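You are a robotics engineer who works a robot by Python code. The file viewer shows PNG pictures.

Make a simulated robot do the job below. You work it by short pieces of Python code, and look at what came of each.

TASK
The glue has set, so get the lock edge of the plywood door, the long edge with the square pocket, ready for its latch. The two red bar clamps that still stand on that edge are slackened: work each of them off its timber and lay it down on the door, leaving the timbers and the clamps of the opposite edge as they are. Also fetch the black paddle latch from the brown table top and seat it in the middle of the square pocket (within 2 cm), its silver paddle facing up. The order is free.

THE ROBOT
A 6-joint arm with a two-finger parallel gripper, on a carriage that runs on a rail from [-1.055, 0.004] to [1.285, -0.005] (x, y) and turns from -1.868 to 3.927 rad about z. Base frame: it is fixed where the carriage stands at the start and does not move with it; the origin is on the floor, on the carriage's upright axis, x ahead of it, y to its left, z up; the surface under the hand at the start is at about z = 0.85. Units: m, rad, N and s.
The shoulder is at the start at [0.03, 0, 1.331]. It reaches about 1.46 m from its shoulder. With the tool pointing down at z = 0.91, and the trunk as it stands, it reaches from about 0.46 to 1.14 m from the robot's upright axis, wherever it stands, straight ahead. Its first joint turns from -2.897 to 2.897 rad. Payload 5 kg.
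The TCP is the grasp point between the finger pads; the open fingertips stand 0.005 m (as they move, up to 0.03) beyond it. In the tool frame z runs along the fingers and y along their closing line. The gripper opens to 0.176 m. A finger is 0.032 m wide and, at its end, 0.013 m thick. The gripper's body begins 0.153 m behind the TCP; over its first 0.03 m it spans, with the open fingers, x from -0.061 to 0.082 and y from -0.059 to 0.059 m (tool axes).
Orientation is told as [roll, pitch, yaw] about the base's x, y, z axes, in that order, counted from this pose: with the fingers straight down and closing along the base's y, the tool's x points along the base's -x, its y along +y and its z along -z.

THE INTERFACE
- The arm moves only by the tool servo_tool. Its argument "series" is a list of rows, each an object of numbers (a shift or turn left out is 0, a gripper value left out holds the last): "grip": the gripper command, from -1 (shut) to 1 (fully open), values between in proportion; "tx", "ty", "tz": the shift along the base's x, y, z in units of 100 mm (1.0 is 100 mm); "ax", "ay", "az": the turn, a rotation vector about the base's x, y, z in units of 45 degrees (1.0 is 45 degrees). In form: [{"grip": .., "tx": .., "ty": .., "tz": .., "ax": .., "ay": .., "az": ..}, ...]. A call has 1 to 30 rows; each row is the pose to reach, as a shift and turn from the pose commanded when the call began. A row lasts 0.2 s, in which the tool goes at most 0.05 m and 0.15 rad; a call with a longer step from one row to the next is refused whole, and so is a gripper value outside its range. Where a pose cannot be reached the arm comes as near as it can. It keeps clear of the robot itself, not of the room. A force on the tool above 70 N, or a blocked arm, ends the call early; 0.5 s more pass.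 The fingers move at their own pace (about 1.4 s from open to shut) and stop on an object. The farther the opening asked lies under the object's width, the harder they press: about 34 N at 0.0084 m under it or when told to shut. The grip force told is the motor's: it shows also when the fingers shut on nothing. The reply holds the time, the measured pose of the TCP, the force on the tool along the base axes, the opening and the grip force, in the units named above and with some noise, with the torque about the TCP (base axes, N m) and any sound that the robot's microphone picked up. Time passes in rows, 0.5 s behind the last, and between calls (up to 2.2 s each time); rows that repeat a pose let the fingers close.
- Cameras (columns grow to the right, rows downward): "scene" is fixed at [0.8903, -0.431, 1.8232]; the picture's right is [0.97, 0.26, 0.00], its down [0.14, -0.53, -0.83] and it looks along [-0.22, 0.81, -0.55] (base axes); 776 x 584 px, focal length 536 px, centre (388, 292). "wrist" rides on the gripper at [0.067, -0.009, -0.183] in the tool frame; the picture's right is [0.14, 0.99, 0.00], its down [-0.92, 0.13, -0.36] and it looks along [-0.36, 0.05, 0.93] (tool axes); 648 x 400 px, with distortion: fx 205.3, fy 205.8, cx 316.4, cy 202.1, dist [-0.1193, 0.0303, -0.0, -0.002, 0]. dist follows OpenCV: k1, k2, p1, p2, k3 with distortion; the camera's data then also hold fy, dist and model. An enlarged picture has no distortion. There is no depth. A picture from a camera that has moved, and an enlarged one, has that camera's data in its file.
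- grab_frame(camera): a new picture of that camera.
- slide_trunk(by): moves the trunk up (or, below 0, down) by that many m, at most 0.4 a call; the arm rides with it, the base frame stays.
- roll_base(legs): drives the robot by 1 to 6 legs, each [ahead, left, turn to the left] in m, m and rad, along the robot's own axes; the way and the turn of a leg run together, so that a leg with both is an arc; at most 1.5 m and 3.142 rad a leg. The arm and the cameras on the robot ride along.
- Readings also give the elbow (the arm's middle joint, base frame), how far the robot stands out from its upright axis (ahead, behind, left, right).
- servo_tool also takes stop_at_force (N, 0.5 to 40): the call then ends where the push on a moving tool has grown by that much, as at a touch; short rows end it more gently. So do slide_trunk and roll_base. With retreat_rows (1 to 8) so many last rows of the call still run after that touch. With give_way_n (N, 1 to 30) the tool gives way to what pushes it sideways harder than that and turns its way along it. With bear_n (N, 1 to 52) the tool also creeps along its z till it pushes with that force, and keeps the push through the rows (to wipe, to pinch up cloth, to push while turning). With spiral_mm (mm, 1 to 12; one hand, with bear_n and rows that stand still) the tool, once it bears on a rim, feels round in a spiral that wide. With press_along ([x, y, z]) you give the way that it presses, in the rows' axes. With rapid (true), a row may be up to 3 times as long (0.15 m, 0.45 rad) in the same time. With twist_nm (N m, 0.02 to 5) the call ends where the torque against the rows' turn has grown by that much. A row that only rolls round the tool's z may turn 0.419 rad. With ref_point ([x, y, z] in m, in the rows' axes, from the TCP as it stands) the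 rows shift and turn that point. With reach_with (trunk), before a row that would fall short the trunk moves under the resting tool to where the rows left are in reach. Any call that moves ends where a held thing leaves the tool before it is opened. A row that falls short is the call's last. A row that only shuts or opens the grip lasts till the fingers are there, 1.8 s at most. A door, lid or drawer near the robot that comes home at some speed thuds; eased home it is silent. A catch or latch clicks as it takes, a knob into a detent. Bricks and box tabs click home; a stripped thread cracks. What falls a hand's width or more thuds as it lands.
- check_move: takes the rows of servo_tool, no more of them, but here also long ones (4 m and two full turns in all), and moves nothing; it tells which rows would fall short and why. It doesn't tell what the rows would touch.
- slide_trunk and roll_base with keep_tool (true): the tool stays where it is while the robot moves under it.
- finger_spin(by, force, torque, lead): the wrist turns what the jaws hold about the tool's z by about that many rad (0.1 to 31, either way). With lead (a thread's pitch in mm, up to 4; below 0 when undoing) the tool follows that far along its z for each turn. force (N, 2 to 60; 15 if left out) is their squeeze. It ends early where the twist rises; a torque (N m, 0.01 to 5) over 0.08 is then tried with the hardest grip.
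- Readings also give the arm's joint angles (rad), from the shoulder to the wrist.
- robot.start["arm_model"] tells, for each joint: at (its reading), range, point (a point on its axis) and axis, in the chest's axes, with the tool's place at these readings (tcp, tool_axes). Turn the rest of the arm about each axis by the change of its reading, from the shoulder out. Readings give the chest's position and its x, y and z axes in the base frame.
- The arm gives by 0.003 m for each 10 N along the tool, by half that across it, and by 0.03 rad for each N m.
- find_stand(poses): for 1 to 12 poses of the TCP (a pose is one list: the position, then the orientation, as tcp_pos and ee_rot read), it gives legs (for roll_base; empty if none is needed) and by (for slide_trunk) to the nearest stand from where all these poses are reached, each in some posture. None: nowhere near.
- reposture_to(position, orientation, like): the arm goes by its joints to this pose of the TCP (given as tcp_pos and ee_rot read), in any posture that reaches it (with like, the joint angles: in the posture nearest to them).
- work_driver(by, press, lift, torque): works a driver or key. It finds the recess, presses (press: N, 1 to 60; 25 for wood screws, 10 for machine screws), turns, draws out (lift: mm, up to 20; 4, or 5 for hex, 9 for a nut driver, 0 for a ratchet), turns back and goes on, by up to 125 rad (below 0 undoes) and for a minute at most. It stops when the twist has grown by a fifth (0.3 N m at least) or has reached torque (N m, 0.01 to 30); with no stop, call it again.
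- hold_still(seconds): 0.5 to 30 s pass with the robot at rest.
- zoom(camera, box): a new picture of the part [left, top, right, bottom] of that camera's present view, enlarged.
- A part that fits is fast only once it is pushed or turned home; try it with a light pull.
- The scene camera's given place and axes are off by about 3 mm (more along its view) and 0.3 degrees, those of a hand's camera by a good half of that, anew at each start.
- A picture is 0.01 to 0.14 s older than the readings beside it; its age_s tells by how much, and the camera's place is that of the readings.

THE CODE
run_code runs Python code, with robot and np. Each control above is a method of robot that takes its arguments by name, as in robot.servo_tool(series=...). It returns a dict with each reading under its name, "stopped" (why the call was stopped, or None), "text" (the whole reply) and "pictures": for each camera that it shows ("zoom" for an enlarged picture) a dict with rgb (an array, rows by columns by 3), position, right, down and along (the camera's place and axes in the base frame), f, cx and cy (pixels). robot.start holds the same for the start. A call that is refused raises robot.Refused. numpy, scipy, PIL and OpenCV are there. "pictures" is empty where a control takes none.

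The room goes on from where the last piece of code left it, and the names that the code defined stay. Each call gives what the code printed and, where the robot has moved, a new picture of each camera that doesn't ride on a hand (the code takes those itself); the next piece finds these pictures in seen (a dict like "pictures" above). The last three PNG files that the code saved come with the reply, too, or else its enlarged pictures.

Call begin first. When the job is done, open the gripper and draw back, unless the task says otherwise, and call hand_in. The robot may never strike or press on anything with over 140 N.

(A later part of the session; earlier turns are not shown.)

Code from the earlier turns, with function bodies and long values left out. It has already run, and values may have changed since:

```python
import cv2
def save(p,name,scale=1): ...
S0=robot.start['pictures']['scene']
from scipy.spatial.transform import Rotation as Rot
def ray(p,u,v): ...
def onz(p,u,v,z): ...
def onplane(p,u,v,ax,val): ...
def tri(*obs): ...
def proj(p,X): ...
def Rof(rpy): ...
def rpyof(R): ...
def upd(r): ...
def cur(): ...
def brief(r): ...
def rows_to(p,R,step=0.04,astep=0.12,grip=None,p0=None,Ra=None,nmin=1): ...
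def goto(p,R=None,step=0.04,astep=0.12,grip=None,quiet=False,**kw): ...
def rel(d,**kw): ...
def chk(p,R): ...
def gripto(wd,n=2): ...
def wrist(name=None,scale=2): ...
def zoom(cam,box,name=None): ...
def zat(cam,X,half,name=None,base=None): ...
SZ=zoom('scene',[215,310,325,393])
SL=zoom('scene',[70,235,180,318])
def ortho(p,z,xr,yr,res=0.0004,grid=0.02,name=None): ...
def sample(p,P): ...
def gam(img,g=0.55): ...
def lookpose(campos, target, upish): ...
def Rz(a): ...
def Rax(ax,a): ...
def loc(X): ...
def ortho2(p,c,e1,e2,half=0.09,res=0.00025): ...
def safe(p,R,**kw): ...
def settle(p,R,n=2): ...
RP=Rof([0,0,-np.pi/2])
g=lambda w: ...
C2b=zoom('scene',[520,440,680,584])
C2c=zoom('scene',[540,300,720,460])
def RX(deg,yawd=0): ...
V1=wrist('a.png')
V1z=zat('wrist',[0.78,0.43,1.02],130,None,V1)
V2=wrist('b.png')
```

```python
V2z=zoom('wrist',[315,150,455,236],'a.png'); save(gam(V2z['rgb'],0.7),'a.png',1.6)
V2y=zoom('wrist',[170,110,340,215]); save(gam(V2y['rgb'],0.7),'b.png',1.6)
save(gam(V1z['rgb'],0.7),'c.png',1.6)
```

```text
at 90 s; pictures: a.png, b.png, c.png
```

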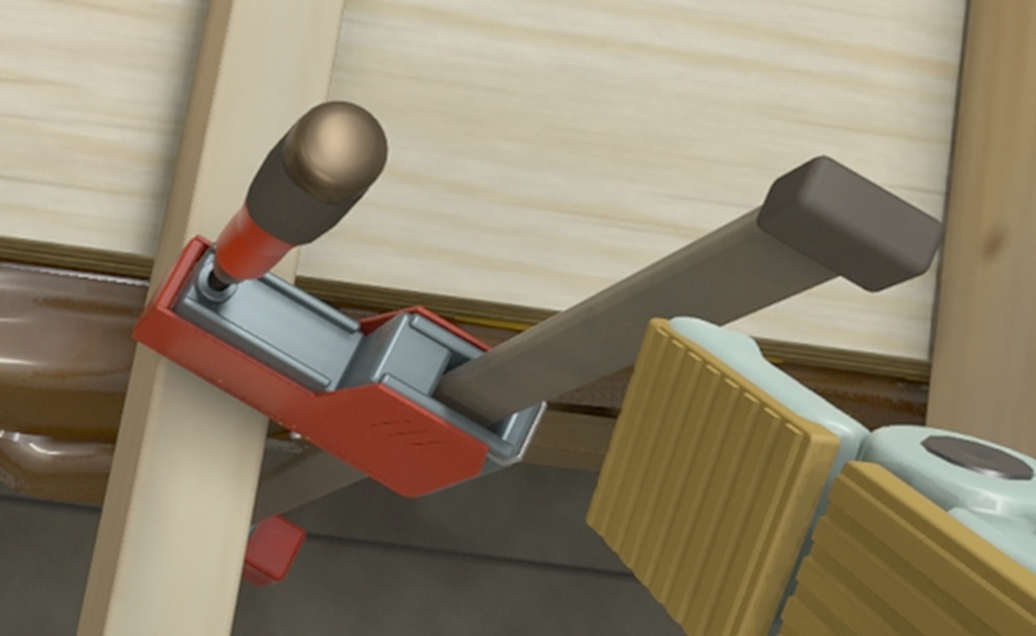

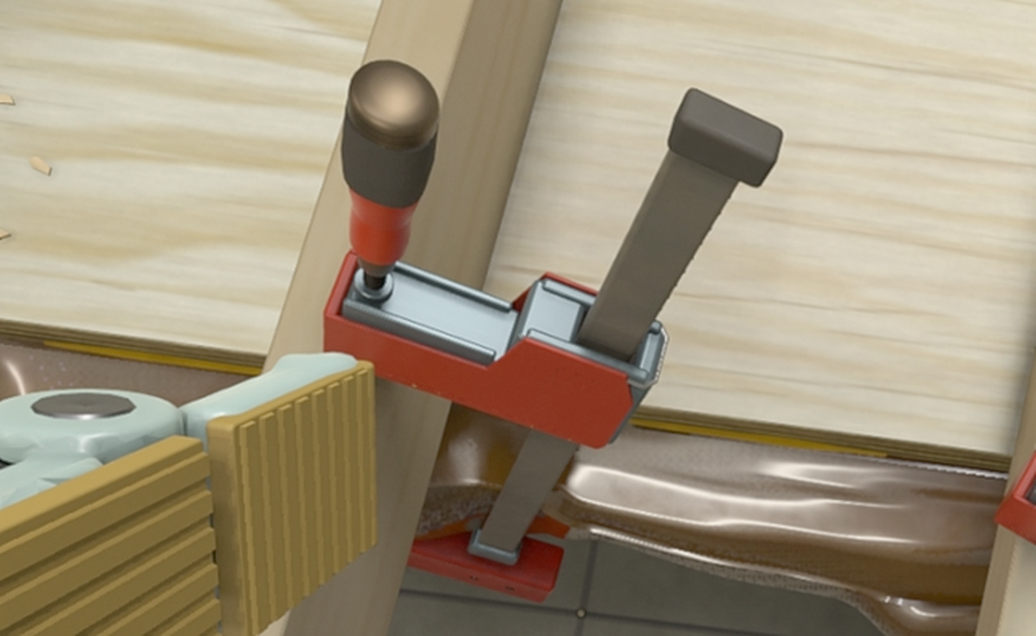

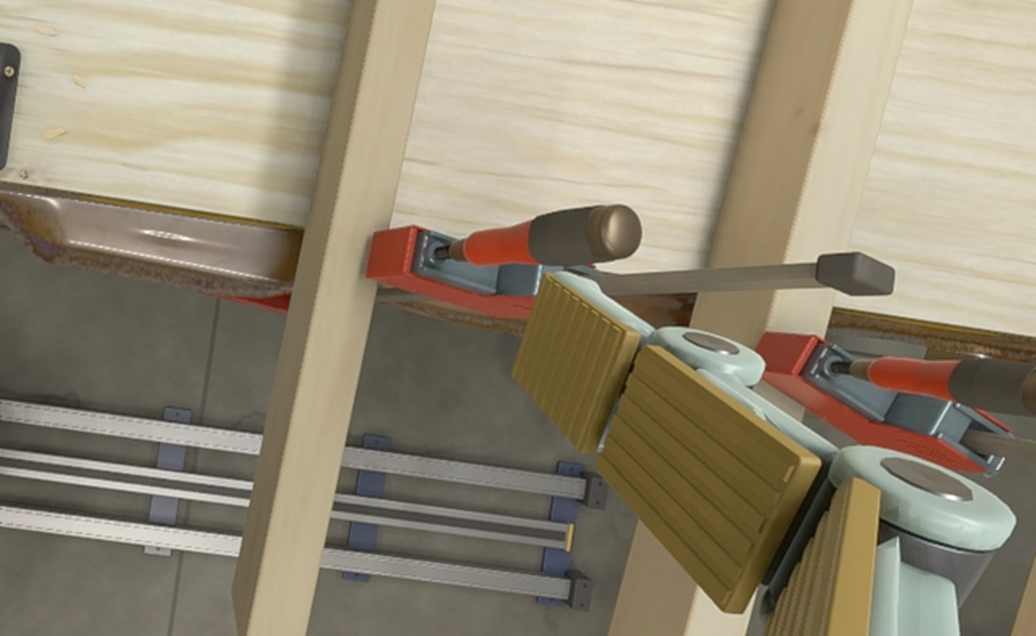

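```python
C2=zoom('scene',[500,305,740,555]); save(gam(C2['rgb'],0.7),'a.png',1.5)
C1=zoom('scene',[340,275,560,500]); save(gam(C1['rgb'],0.7),'b.png',1.5)
```

```text
at 90 s; pictures: a.png, b.png
```

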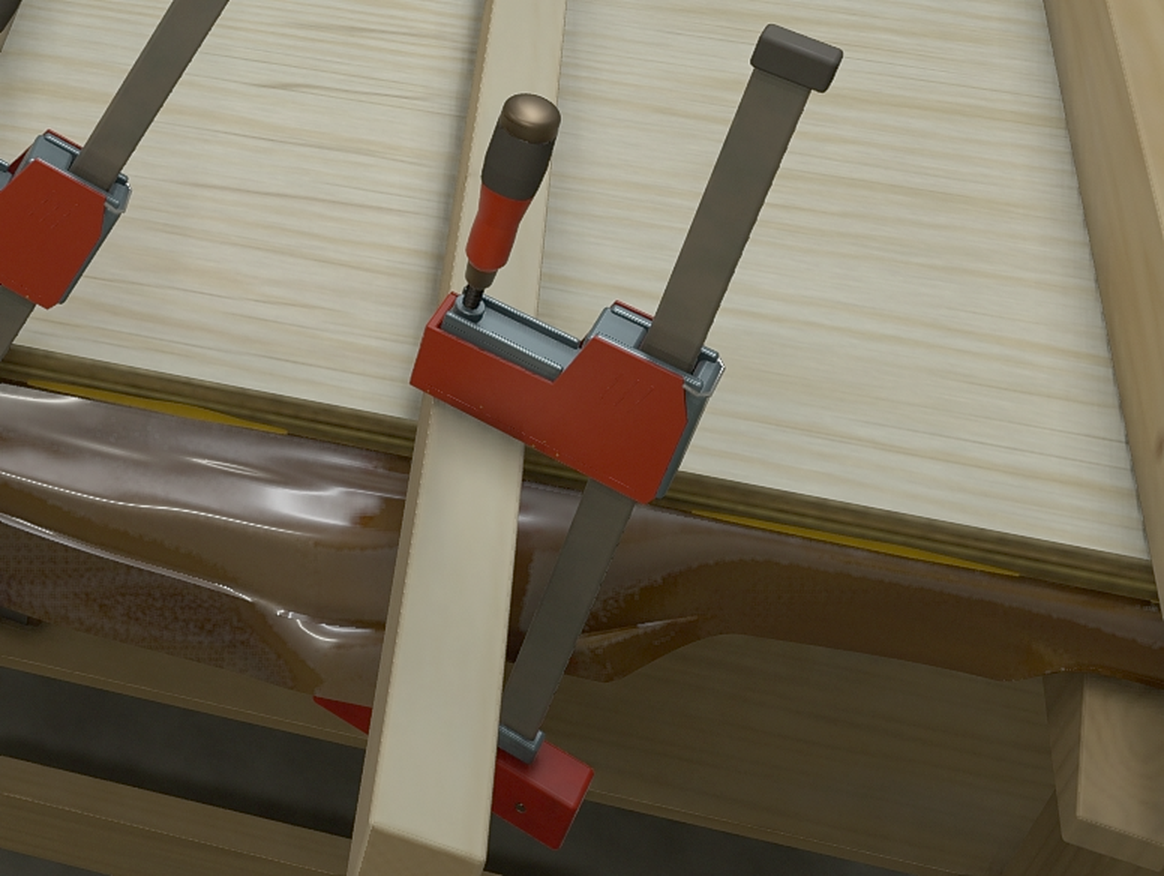

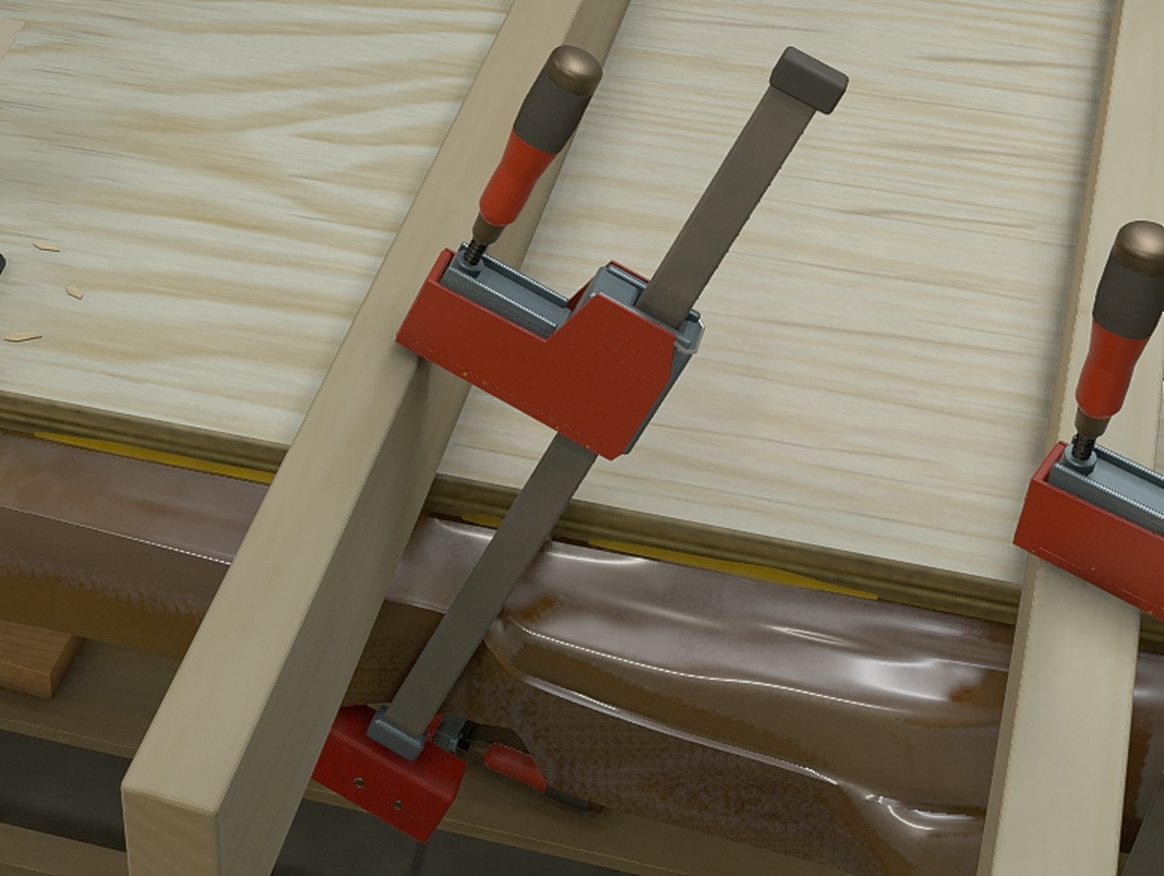

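```python
from scipy.optimize import least_squares
cal=[(SZ,205,353,[0.232,0.5157,0.8845]),(SZ,328,193,[0.232,0.6153,0.8845]),(SZ,582,238,[0.3416,0.615,0.8845]),(SZ,476,402,[0.3412,0.5153,0.8845]),
     (SL,191,277,[-0.4401,0.7735,0.8934]),(SL,440,179,[-0.3858,0.8832,0.8941])]
s1,s2=1.5,1.6
pairs2={'nose_bot_front':((411,384),(135,338)),'head_bot_back':((648,504),(411,497)),'head_top_front':((596,336),(379,382)),'notch':((552,383),(318,398)),'nose_top_far':((452,293),(196,237)),'head_top_far':((616,301),(417,307)),'cap_far_left':((770,24),(822,156)),'cap_near_bot':((825,92),(874,291)),'low_back_top_far':((594,770),(305,531))}
pairs1={'nose_bot_front':((396,340),(324,350)),'head_bot_back':((612,461),(598,448)),'head_top_front':((599,293),(524,336)),'notch':((546,341),(487,368)),'nose_top_far':((447,249),(351,252)),'head_top_far':((612,261),(547,272)),'cap_far_left':((790,46),(692,88)),'cap_near_bot':((829,114),(757,186)),'low_back_top_far':((466,762),(563,548)),'low_back_bot_near':((425,843),(541,602))}
def fixs(p,x=None):
    x=SC if x is None else x
    Q=Rot.from_rotvec(x[:3]).as_matrix(); q=dict(p)
    for k in('right','down','along'): q[k]=Q@p[k]
    q['position']=p['position']+x[3:6]; return q
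def res(x):
    out=[]
    for p,u,v,X in cal:
        o,d=ray(fixs(p,x),u,v); e=np.array(X)-o; out+=list((e-d*(e@d))/0.001)
    for C,V,pp in((C2,V2z,pairs2),(C1,V2y,pairs1)):
        for k,(a,b) in pp.items():
            o1,d1=ray(fixs(C,x),a[0]/s1,a[1]/s1); o2,d2=ray(V,b[0]/s2,b[1]/s2); n=np.cross(d1,d2); n/=np.linalg.norm(n); out.append((o1-o2)@n/0.004)
    return np.r_[out,x[:3]/0.005,x[3:]/0.004]
sol=least_squares(res,np.zeros(6)); SC=sol.x; print(SC.round(4),np.abs(sol.fun).round(1))
K={}
for nm,C,V,pp in(('2',C2,V2z,pairs2),('1',C1,V2y,pairs1)):
    print('clamp',nm); K[nm]={}
    for k,(a,b) in pp.items():
        X,e=tri((fixs(C),a[0]/s1,a[1]/s1),(V,b[0]/s2,b[1]/s2)); K[nm][k]=X; print('  ',k,X,e)
print('c1 nose_bot_front V1',tri((V2y,324/s2,350/s2),(V1z,366/s2,277/s2)),'nose top far',tri((V2y,351/s2,252/s2),(V1z,418/s2,226/s2)))
print('c2 nose top far',tri((V2z,196/s2,237/s2),(V1z,820/s2,336/s2)))
```

```text
[-0.0046  0.0034 -0.0009 -0.0016 -0.0045  0.0008] [0.8 0.6 0.1 0.7 0.5 0.  0.7 0.3 0.1 1.  0.4 0.2 0.4 0.  0.5 0.1 0.4 0.4
 0.4 0.5 0.1 0.7 0.1 0.1 0.  0.1 0.2 0.1 0.4 0.  0.3 0.4 0.3 0.3 0.2 0.5
 0.3 0.9 0.7 0.2 0.4 1.1 0.2]
clamp 2
   nose_bot_front [1.03   0.4207 0.9899] [0.0007, 0.0007]
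   head_bot_back [1.1585 0.3653 0.9862] [0.0009, 0.0009]
   head_top_front [1.1114 0.3897 1.0806] [0.0001, 0.0001]
   notch [1.0986 0.391  1.0396] [0.0014, 0.0014]
   nose_top_far [1.0451 0.4538 1.037 ] [0.0003, 0.0003]
   head_top_far [1.1246 0.4211 1.0807] [0.0001, 0.0001]
   cap_far_left [1.1474 0.4016 1.2889] [0.0, 0.0]
   cap_near_bot [1.1726 0.3765 1.2708] [0.0003, 0.0003]
   low_back_top_far [1.1899 0.388  0.7138] [0.0003, 0.0003]
clamp 1
   nose_bot_front [0.679  0.4547 1.0269] [0.0003, 0.0003]
   head_bot_back [0.8107 0.4359 0.9813] [0.0007, 0.0007]
   head_top_front [0.7933 0.4508 1.0895] [0.0, 0.0]
   notch [0.767  0.4474 1.0515] [0.0007, 0.0007]
   nose_top_far [0.7007 0.489  1.0713] [0.0008, 0.0008]
   head_top_far [0.7958 0.486  1.0845] [0.0007, 0.0007]
   cap_far_left [0.8766 0.4861 1.2418] [0.0006, 0.0006]
   cap_near_bot [0.9005 0.4682 1.2158] [0.0003, 0.0003]
   low_back_top_far [0.7338 0.4413 0.6855] [0.001, 0.001]
   low_back_bot_near [0.7155 0.403  0.6456] [0.0006, 0.0006]
c1 nose_bot_front V1 (array([0.6807, 0.4515, 1.031 ]), [0.0016, 0.0016]) nose top far (array([0.702 , 0.4892, 1.0717]), [0.0008, 0.0008])
c2 nose top far (array([1.0452, 0.4536, 1.0398]), [0.0008, 0.0008])
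at 90 s; pictures: none, as the robot has not moved
```

```python
def unit(v): v=np.array(v,float); return v/np.linalg.norm(v)
FR={}
for nm in '12':
    k=K[nm]; a=unit(k['head_bot_back']-k['nose_bot_front'])
    v=k['cap_far_left']-k['low_back_top_far']
    n=unit(np.cross(v,a))
    u=np.cross(a,n); FR[nm]=(k['nose_bot_front'],np.stack([a,n,u],1))
    print(nm,a.round(3),n.round(3),u.round(3))
    for kk,X in k.items(): print('   ',kk,((X-k['nose_bot_front'])@FR[nm][1]).round(4))
def flat(p,nm,noff,ar=(-0.08,0.22),ur=(-0.40,0.34),res=0.0008):
    o,F=FR[nm]; A,U=np.meshgrid(np.arange(ar[0],ar[1],res),np.arange(ur[1],ur[0],-res))
    img=gam(sample(p,o+A[...,None]*F[:,0]+U[...,None]*F[:,2]+noff*F[:,1]),0.7).copy()
    for gq in np.arange(-0.4,0.4,0.05):
        v=int(round((ur[1]-gq)/res)); cv2.line(img,(0,v),(20,v),(0,255,255),1); cv2.putText(img,'%.2f'%gq,(22,v+4),0,0.4,(0,255,255),1)
        uu=int(round((gq-ar[0])/res)); cv2.line(img,(uu,0),(uu,15),(0,255,255),1); cv2.putText(img,'%.2f'%gq,(uu-15,28),0,0.4,(0,255,255),1)
    return img
save(np.hstack([flat(fixs(C1),'1',0.013),flat(fixs(C2),'2',0.013)]),'a.png')
# timber corners
SNf=fixs(robot.grab_frame(camera='scene')['pictures']['scene'])
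print('t1 end top L',tri((fixs(C1),122/s1,787/s1),(V2,354/2,556/2)),'R',tri((fixs(C1),217/s1,812/s1),(V2,387/2,563/2)))
print('t2 end top L',tri((fixs(C2),371/s1,824/s1),(V2,638/2,587/2)),'R',tri((fixs(C2),485/s1,866/s1),(V2,673/2,594/2)))
save(np.vstack([ortho(V2,1.025,(0.5,1.6),(0.1,0.7),0.0013,0.1),ortho(V2,0.985,(0.5,1.6),(0.1,0.7),0.0013,0.1)]),'b.png')
save(ortho(V2,0.885,(0.2,1.7),(0.4,1.5),0.0015,0.1),'c.png')
```

```text
1 [ 0.936 -0.134 -0.324] [ 0.104  0.989 -0.106] [0.335 0.066 0.94 ]
    nose_bot_front [0. 0. 0.]
    head_bot_back [0.1406 0.     0.    ]
    head_top_front [0.0873 0.0014 0.0969]
    notch [ 0.0754 -0.0007  0.0521]
    nose_top_far [0.0013 0.0315 0.0513]
    head_top_far [0.0865 0.037  0.0953]
    cap_far_left [0.1112 0.0288 0.2702]
    cap_near_bot [0.1444 0.0164 0.2526]
    low_back_top_far [ 0.1638  0.0288 -0.3034]
    low_back_bot_near [ 0.1647 -0.0067 -0.3496]
2 [ 0.918 -0.396 -0.026] [0.396 0.918 0.008] [ 0.021 -0.017  1.   ]
    nose_bot_front [0. 0. 0.]
    head_bot_back [ 0.14 -0.   -0.  ]
    head_top_front [0.0846 0.0045 0.0929]
    notch [0.0734 0.0003 0.0517]
    nose_top_far [-0.0005  0.0367  0.0468]
    head_top_far [0.0843 0.0385 0.0928]
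    cap_far_left [0.1074 0.0312 0.3017]
    cap_near_bot [0.141  0.018  0.2846]
    low_back_top_far [ 0.167   0.0312 -0.272 ]
t1 end top L (array([0.6279, 0.133 , 1.0157]), [0.0002, 0.0002]) R (array([0.6747, 0.1306, 1.0168]), [0.0002, 0.0002])
t2 end top L (array([1.0129, 0.1317, 0.9826]), [0.0009, 0.0009]) R (array([1.0649, 0.1256, 0.9799]), [0.0006, 0.0006])
at 90 s; pictures: a.png, b.png, c.png
```

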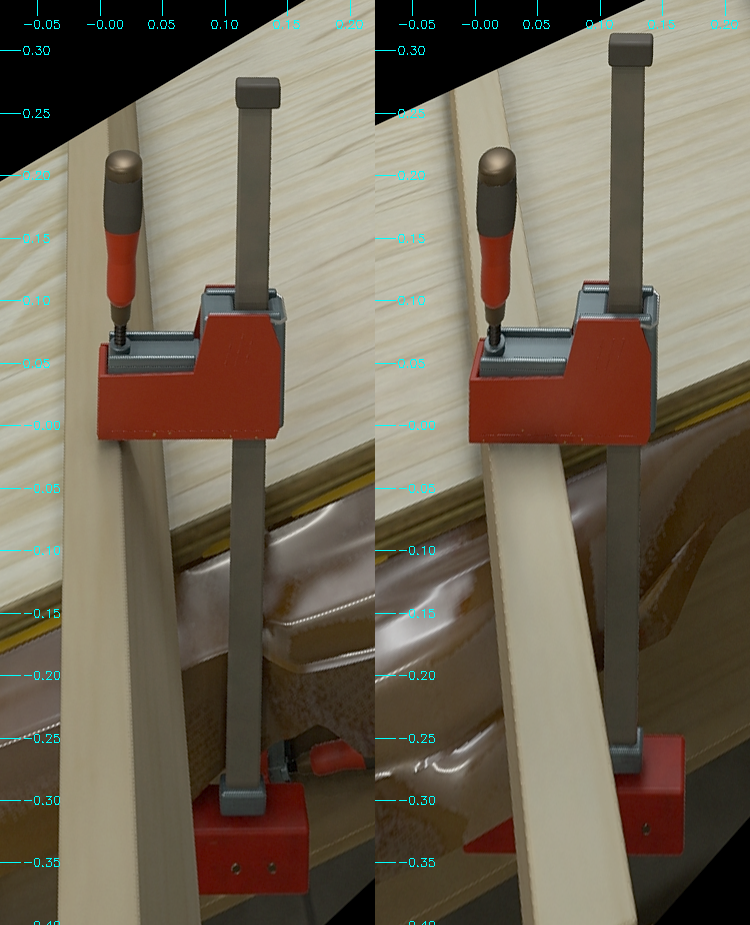

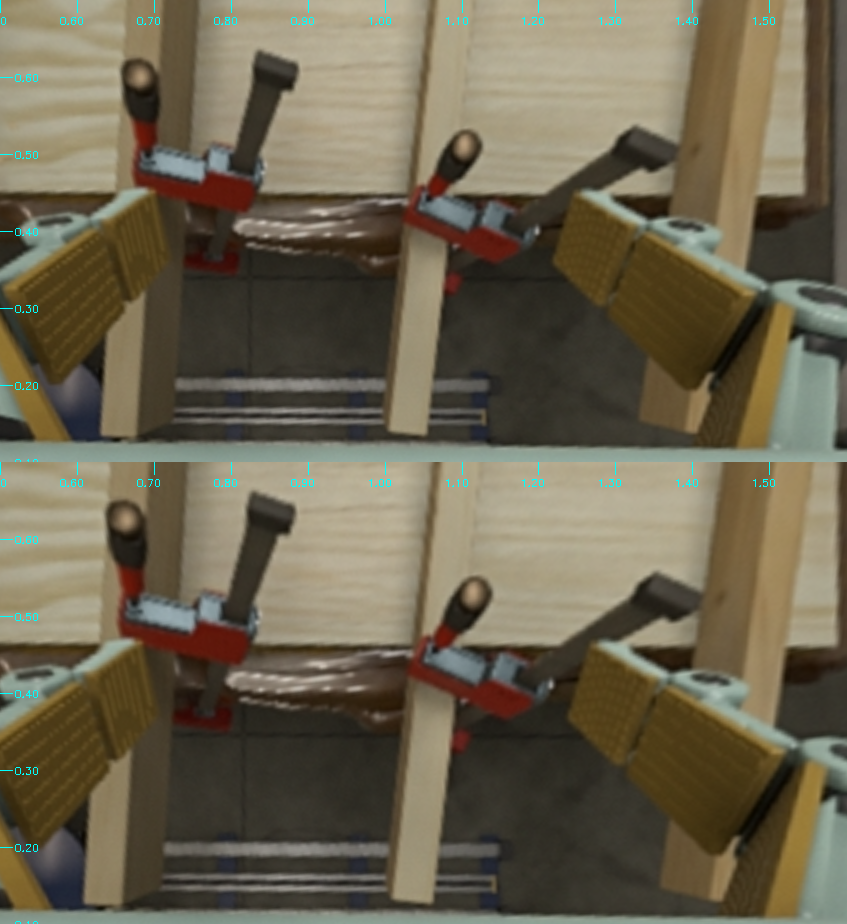

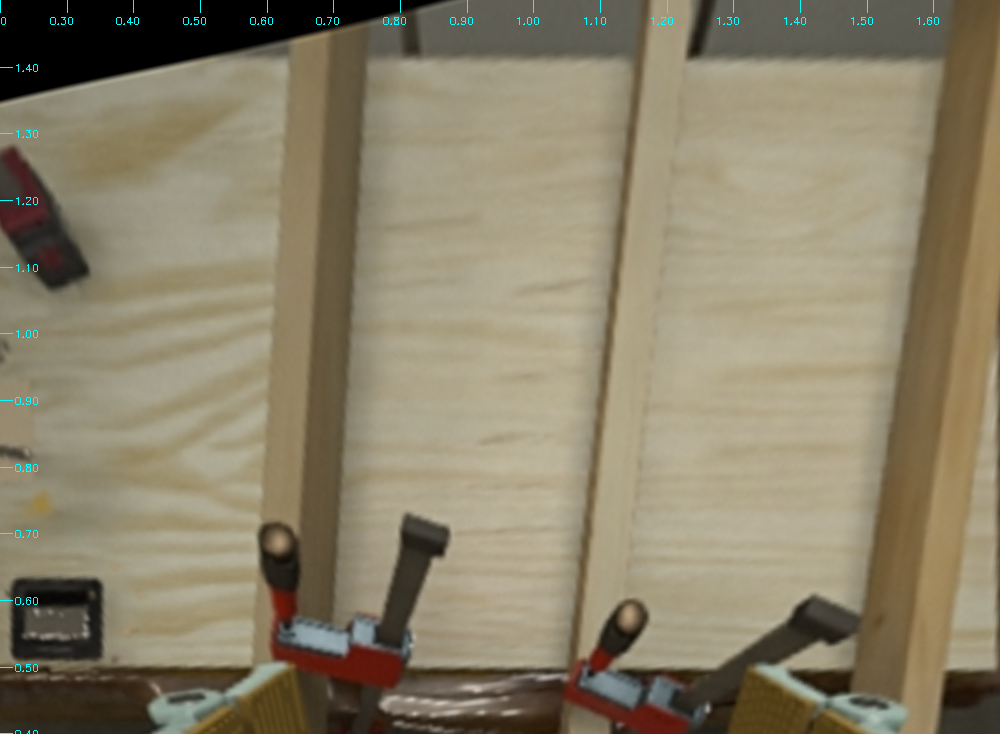

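```python
def toolR(F): return np.stack([F[:,2],F[:,0],F[:,1]],1)   # tool x=u, y=a, z=n
def chkpath(poses,dx=0):
    p0,Ra=cur(); rows=[]
    for p,R in poses:
        d=np.array(p)-[dx,0,0]-p0; rv=Rot.from_matrix(R@Ra.T).as_rotvec()/(np.pi/4)
        rows.append(dict(tx=float(d[0]*10),ty=float(d[1]*10),tz=float(d[2]*10),ax=float(rv[0]),ay=float(rv[1]),az=float(rv[2])))
    t=robot.check_move(series=rows)['text']; print(dx,t); return 'every row' in t
o1,F1=FR['1']; UG=0.14
G1=o1+F1@np.array([0.1235,0.0185-0.014,UG]); RG1=toolR(F1); print(G1,np.linalg.det(RG1))
RH=RX(90); print(RH.round(2))
def arc(piv,L,th,yawd=0,dn=0.032):
    R=RX(90-th,yawd); return np.array(piv)+R@np.array([L,0,-dn]),R
path=[([0.85,0.33,1.38],RX(60)),(G1-0.12*F1[:,1],RG1),(G1,RG1),([0.88,0.40,1.13],RH),([0.88,0.40,1.35],RH),([0.88,0.40,1.55],RH),([0.70,0.50,1.55],RH),([0.55,0.56,1.55],RH)]
path+=[arc([0.55,0.57,0.885],0.49,t) for t in (0,15,30,45,60,75,90)]
for dx in (0.15,0.2,0.25,0.3): chkpath(path,dx)
```

```text
[0.84200393 0.45185597 1.11797211] 1.0
[[-0.  1.  0.]
 [ 0.  0.  1.]
 [ 1.  0. -0.]]
0.15 would fall short: row 9 (row 9: joint 3 at its end (1 is at the shoulder); short by 0.011 m and 0.0 rad; another posture of the arm reaches the last pose; with reach_with the robot looks for a place from which the rows are in reach)
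0.2 would fall short: row 9, 10 (row 9: joint 3 at its end (1 is at the shoulder); short by 0.144 m and 0.0 rad; another posture of the arm reaches the last pose; with reach_with the robot looks for a place from which the rows are in reach)
0.25 would fall short: row 8, 9, 10 (row 8: joint 3 at its end (1 is at the shoulder); short by 0.041 m and 0.0 rad; another posture of the arm reaches the last pose; with reach_with the robot looks for a place from which the rows are in reach)
0.3 would fall short: row 8, 9, 10, 11 (row 8: joint 3 at its end (1 is at the shoulder); short by 0.11 m and 0.0 rad; another posture of the arm reaches the last pose; with reach_with the robot looks for a place from which the rows are in reach)
at 90 s; pictures: scene
```

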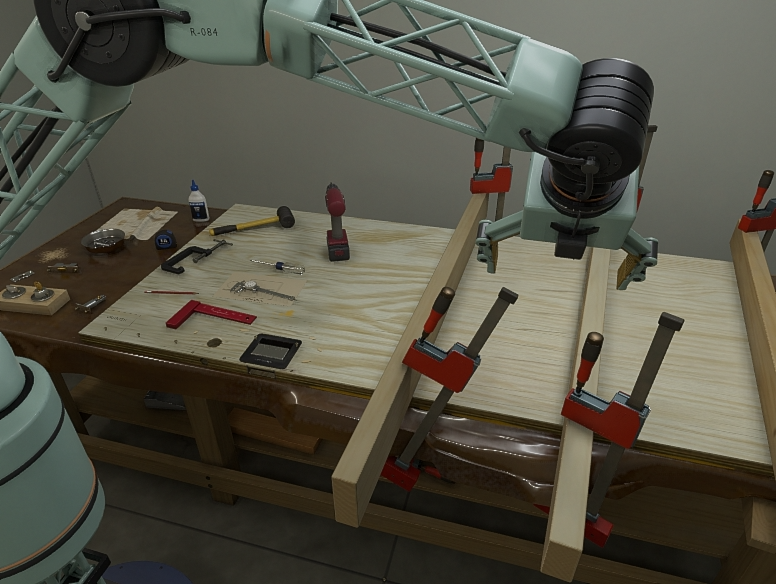

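```python
for dx in (0,0.05,0.1,0.12): chkpath(path,dx)
o2,F2=FR['2']
G2=o2+F2@np.array([0.1225,0.0185-0.014,UG]); RG2=toolR(F2); print(G2)
path2=[([1.1,0.27,1.38],RX(60)),(G2-0.12*F2[:,1],RG2),(G2,RG2),([1.27,0.33,1.14],RG2),([1.27,0.33,1.35],RH),([1.27,0.33,1.5],RH),([1.1,0.45,1.5],RH),([0.93,0.54,1.5],RH)]
path2+=[arc([0.93,0.57,0.885],0.46,t) for t in (0,15,30,45,60,75,90)]
for dx in (0.3,0.35,0.4,0.45): chkpath(path2,dx)
```

```text
0 would fall short: row 15 (row 15: the arm is stretched; short by 0.054 m and 0.105 rad; no clear posture reaches the last pose from here; it does with the tool turned by [0.524, 0.0, 0.0] rad about the base axes; with reach_with the robot looks for a place from which the rows are in reach)
0.05 would fall short: row 15 (row 15: the arm is stretched; short by 0.026 m and 0.052 rad; no clear posture reaches the last pose from here; it does with the tool turned by [0.524, 0.0, 0.0] rad about the base axes; with reach_with the robot looks for a place from which the rows are in reach)
0.1 every row is in reach
0.12 every row is in reach
[1.14721292 0.37391398 1.12664319]
0.3 would fall short: row 15 (row 15: the arm is stretched; short by 0.071 m and 0.157 rad; no clear posture reaches the last pose from here; it does with the tool turned by [0.367, -0.367, 0.0] rad about the base axes; with reach_with the robot looks for a place from which the rows are in reach)
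0.35 would fall short: row 15 (row 15: the arm is stretched; short by 0.038 m and 0.087 rad; no clear posture reaches the last pose from here; it does with the tool turned by [0.524, 0.0, 0.0] rad about the base axes; with reach_with the robot looks for a place from which the rows are in reach)
0.4 would fall short: row 15 (row 15: the arm is stretched; short by 0.01 m and 0.017 rad; no clear posture reaches the last pose from here; it does with the tool turned by [0.524, 0.0, 0.0] rad about the base axes; with reach_with the robot looks for a place from which the rows are in reach)
0.45 every row is in reach
at 90 s; pictures: scene
```

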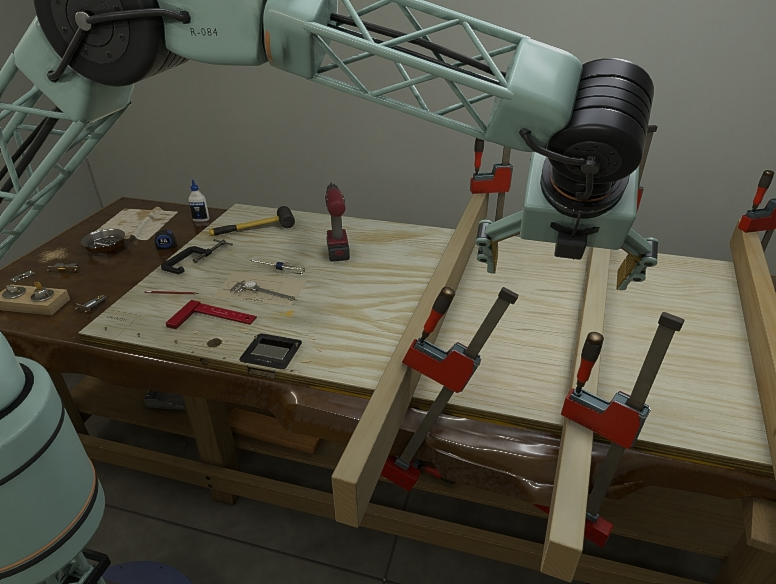

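```python
safe([0.71,0.30,1.38],RX(75),step=0.048,astep=0.14,grip=g(0.075),quiet=True)
r=upd(robot.roll_base(legs=[[0,-0.13,0]])); brief(r)
PRE=G1-0.13*F1[:,1]
safe(PRE,RG1,step=0.04)
X1=wrist('a.png')
X1z=zat('wrist',G1,130,'b.png',X1)
C1n=zoom('scene',[340,275,560,500],'c.png')
```

```text
t 93.4 pos [0.8366, 0.3016, 1.3787] rot [0.002, 1.313, -1.575] F [-0.4, -0.4, -0.2] M [-0.01, 0.0, -0.01] w 0.0749 gf 0.0 stop: None
   q [1.634, 0.621, 0.0, 1.943, 1.372, 1.393, 0.586] elbow [0.5431, -0.0004, 1.8312] base [0.1277, 0.0019, 1.563]
t 95.2 pos [0.8284, 0.3225, 1.1309] rot [-1.273, 1.226, -2.966] F [-1.0, 0.7, 0.0] M [-0.03, -0.04, -0.1] w 0.0749 gf 0.1 stop: None
   q [1.618, 1.028, 0.0, 2.023, 1.611, 1.468, 0.421] elbow [0.7081, -0.0022, 1.6253] base [0.1294, -0.0037, 1.558]
at 95 s; pictures: scene, a.png, b.png, c.png
```

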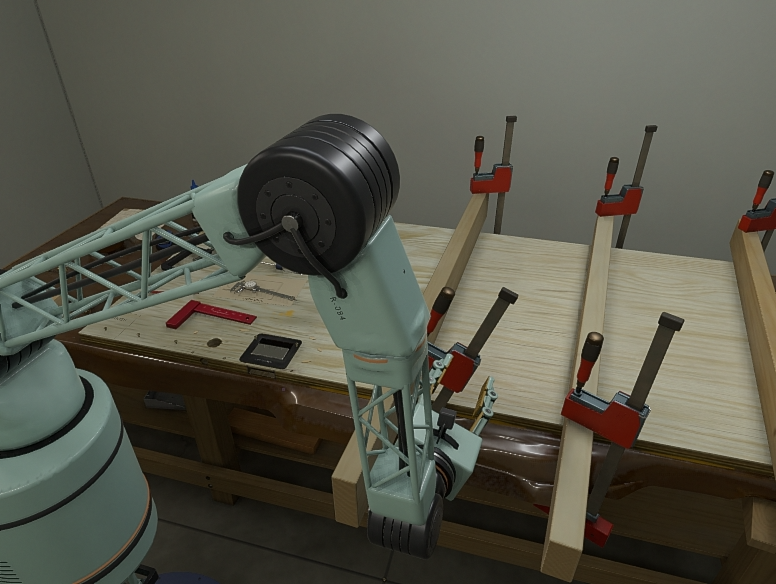

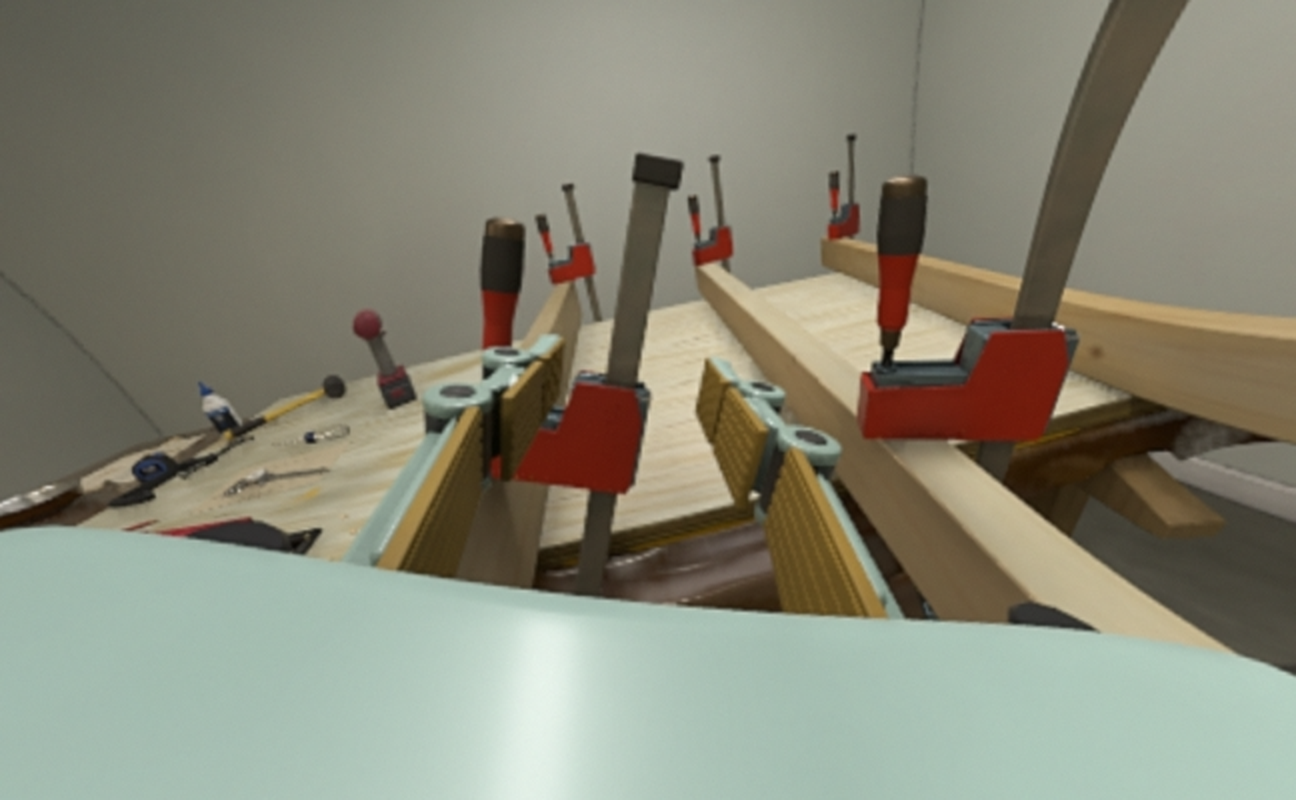

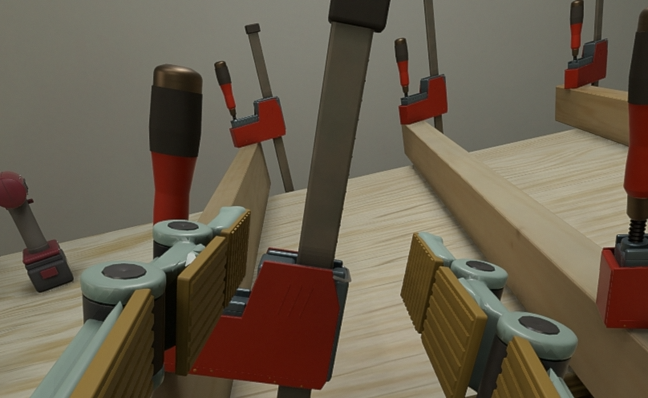

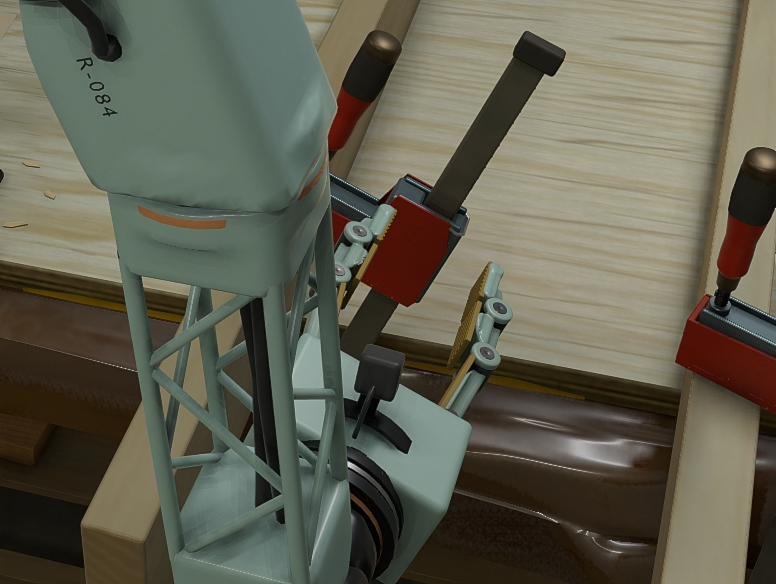

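```python
def L1(X): return ((np.array(X)-o1)@F1).round(4)
print('head_top_front',L1(tri((X1z,263,262),(V2y,524/s2,336/s2),(fixs(C1),599/s1,293/s1))[0]))
X,e=tri((X1z,322,389),(V2y,598/s2,448/s2)); print('head_bot_back',L1(X),e)
X,e=tri((X1z,381,32),(V2y,757/s2,186/s2)); print('cap near bot',L1(X),e)
X,e=tri((X1z,329,21),(V2y,668/s2,148/s2)); print('cap near bot left',L1(X),e)
def flat2(p,o,F,noff,ar=(-0.02,0.2),ur=(-0.03,0.30),res=0.0004):
    A,U=np.meshgrid(np.arange(ar[0],ar[1],res),np.arange(ur[1],ur[0],-res))
    img=gam(sample(p,o+A[...,None]*F[:,0]+U[...,None]*F[:,2]+noff*F[:,1]),0.7).copy()
    for gq in np.arange(-0.4,0.4,0.02):
        v=int(round((ur[1]-gq)/res)); cv2.line(img,(0,v),(20,v),(0,255,255),1); cv2.putText(img,'%.2f'%gq,(22,v+4),0,0.4,(0,255,255),1)
        uu=int(round((gq-ar[0])/res)); cv2.line(img,(uu,0),(uu,15),(0,255,255),1); cv2.putText(img,'%.2f'%gq,(uu-15,28),0,0.4,(0,255,255),1)
    uu=int(round((0.1235-ar[0])/res)); cv2.line(img,(uu,0),(uu,img.shape[0]),(255,255,0),1)
    return img
X1b=zoom('wrist',[200,60,440,260])
save(np.hstack([flat2(X1b,o1,F1,0.014),flat2(V2y,o1,F1,0.014)]),'a.png')
```

```text
head_top_front [0.0867 0.0009 0.0974]
head_bot_back [ 0.1407 -0.0008  0.0022] [0.0006, 0.0006]
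cap near bot [0.1438 0.0175 0.2511] [0.0011, 0.0011]
cap near bot left [0.1109 0.0156 0.2522] [0.0008, 0.0008]
at 95 s; pictures: a.png
```

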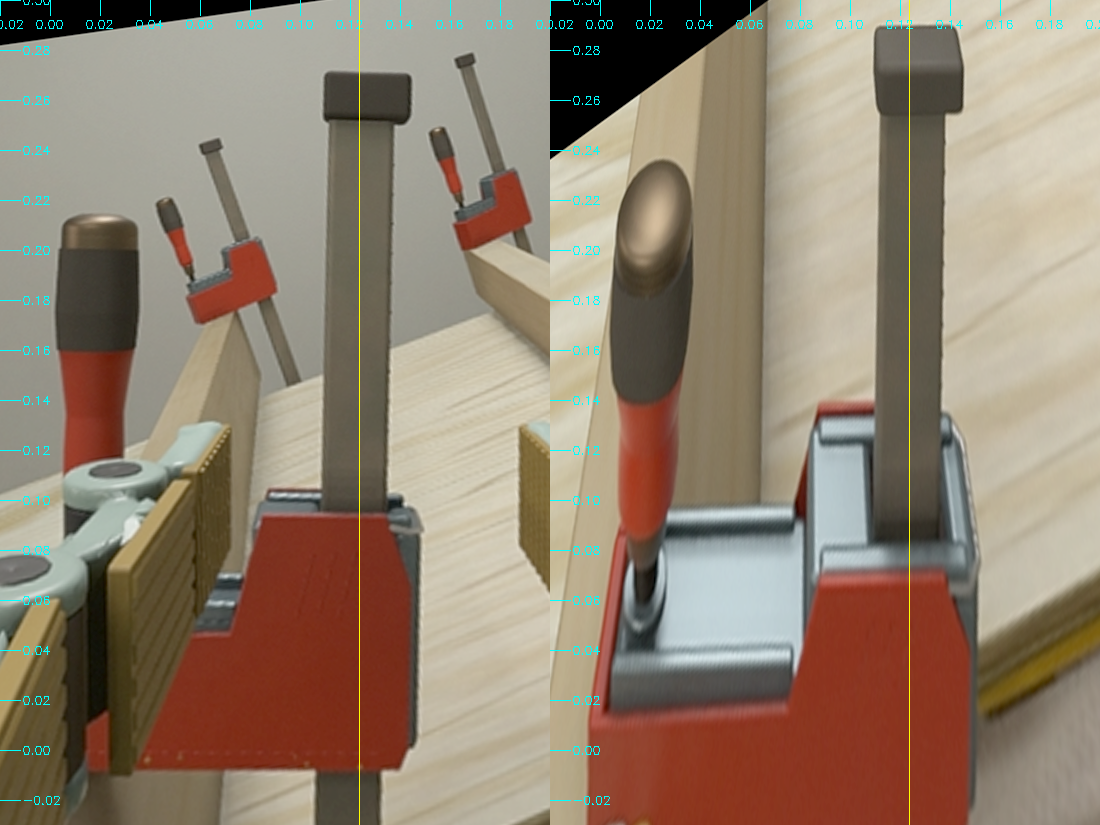

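```python
F1b=Rax(F1[:,1],0.018)@F1
print((F1b[:,2]@F1).round(3))
G1=o1+F1@np.array([0.123,0.020-0.014,UG]); RG1=toolR(F1b)
safe(G1-0.05*F1[:,1],RG1,step=0.03,grip=g(0.06),quiet=True)
r=goto(G1,RG1,step=0.008,stop_at_force=4)
pc,Rc=cur(); print('err',((pc-G1)@F1).round(4),Rot.from_matrix(Rc@RG1.T).as_rotvec().round(3))
X2=wrist('a.png'); X2z=zoom('wrist',[250,130,390,216],'b.png')
C1n=zoom('scene',[430,280,540,363],'c.png')
```

```text
[0.018 0.    1.   ]
t 98.6 pos [0.8414, 0.4538, 1.1182] rot [-1.271, 1.201, -2.963] F [-1.2, 0.4, 0.2] M [0.02, 0.0, 0.0] w 0.0601 gf 0.0 stop: None
   q [1.422, 1.051, 0.0, 1.974, 1.796, 1.436, 0.469] elbow [0.7114, 0.1116, 1.6153] base [0.1294, -0.0037, 1.558]
err [-0.0004  0.0003  0.0001] [0.    0.004 0.003]
at 99 s; pictures: scene, a.png, b.png, c.png
```

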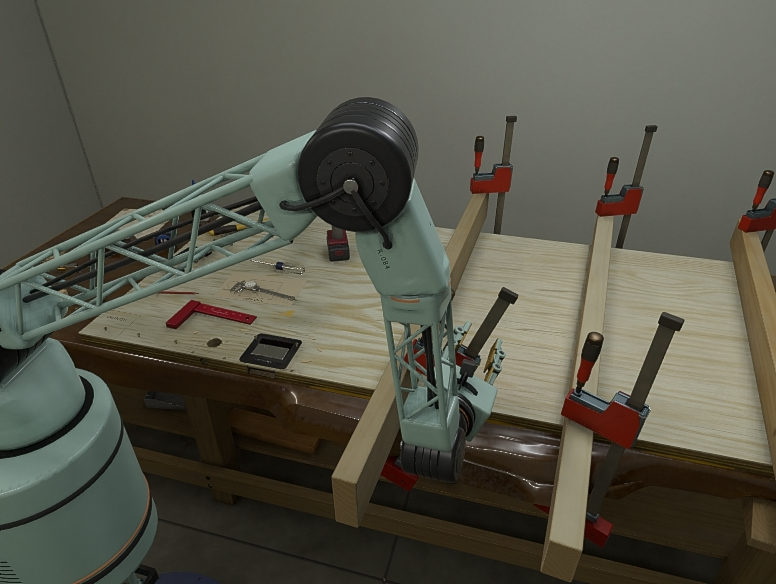

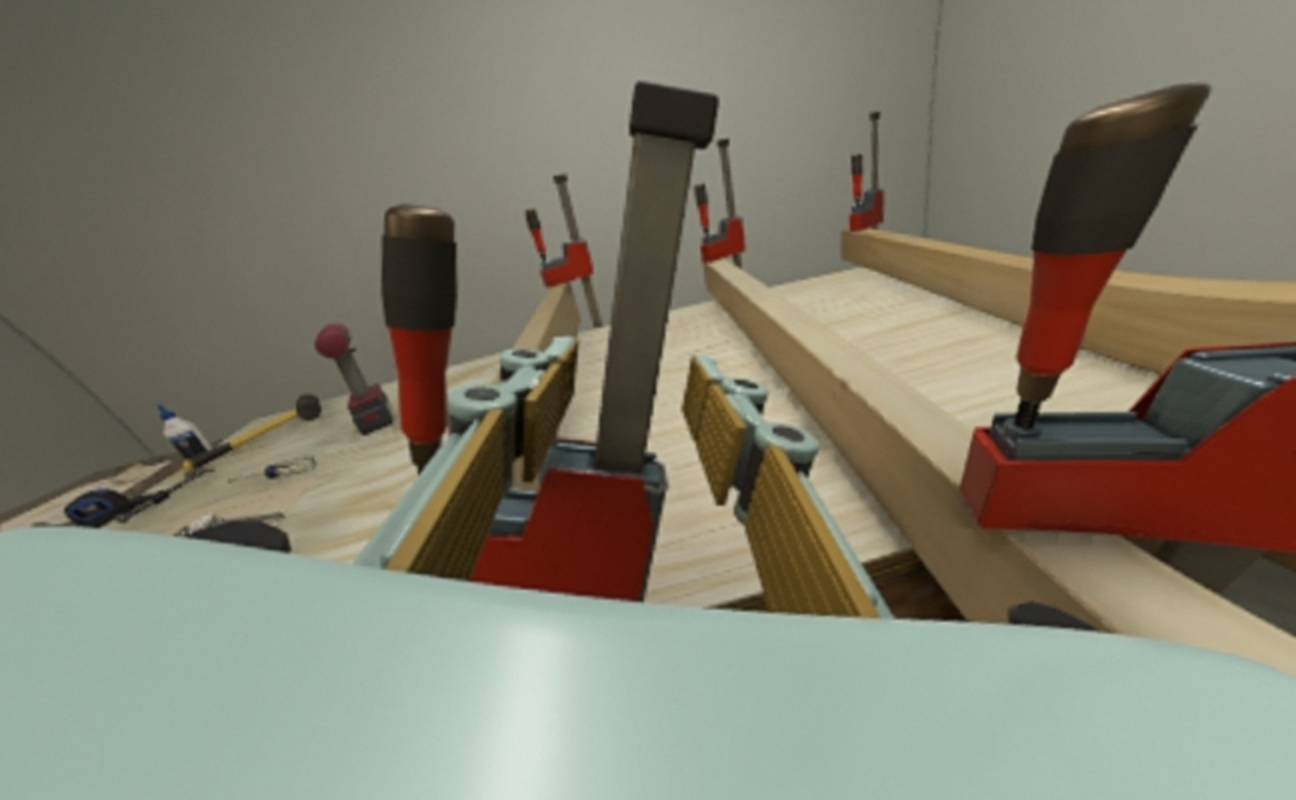

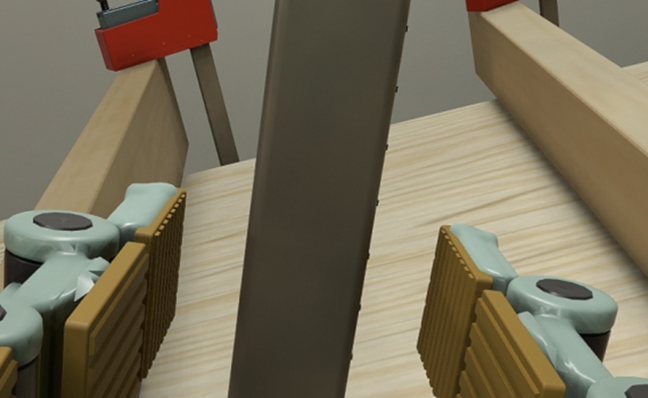

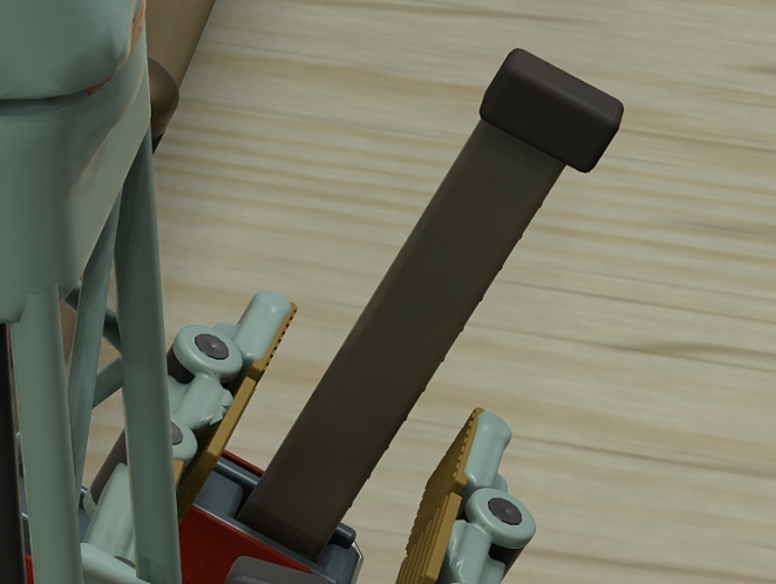

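```python
r=upd(robot.servo_tool(series=[{'grip':g(0.036)},{'grip':g(0.028)},{'grip':-1},{'grip':-1}])); brief(r)
X3=zoom('wrist',[200,60,440,320],'a.png')
r=rel([0,0,0.012],step=0.003)
X4=wrist('b.png')
C1n=zoom('scene',[340,275,560,500],'c.png')
```

```text
t 100.8 pos [0.8409, 0.453, 1.1181] rot [-1.273, 1.204, -2.971] F [0.8, -1.1, -0.7] M [-0.41, 0.1, 0.24] w 0.0264 gf 33.8 stop: None
   q [1.422, 1.049, 0.0, 1.981, 1.806, 1.44, 0.461] elbow [0.7099, 0.1111, 1.6159] base [0.1294, -0.0037, 1.558]
t 102.1 pos [0.8398, 0.4543, 1.1271] rot [-1.211, 1.232, -2.906] F [-1.7, -1.8, -15.2] M [-0.07, -1.08, 0.27] w 0.0272 gf 33.9 stop: None
   q [1.422, 1.028, 0.0, 1.988, 1.798, 1.424, 0.44] elbow [0.7026, 0.1106, 1.6287] base [0.1294, -0.0037, 1.558]
at 102 s; pictures: scene, a.png, b.png, c.png
```

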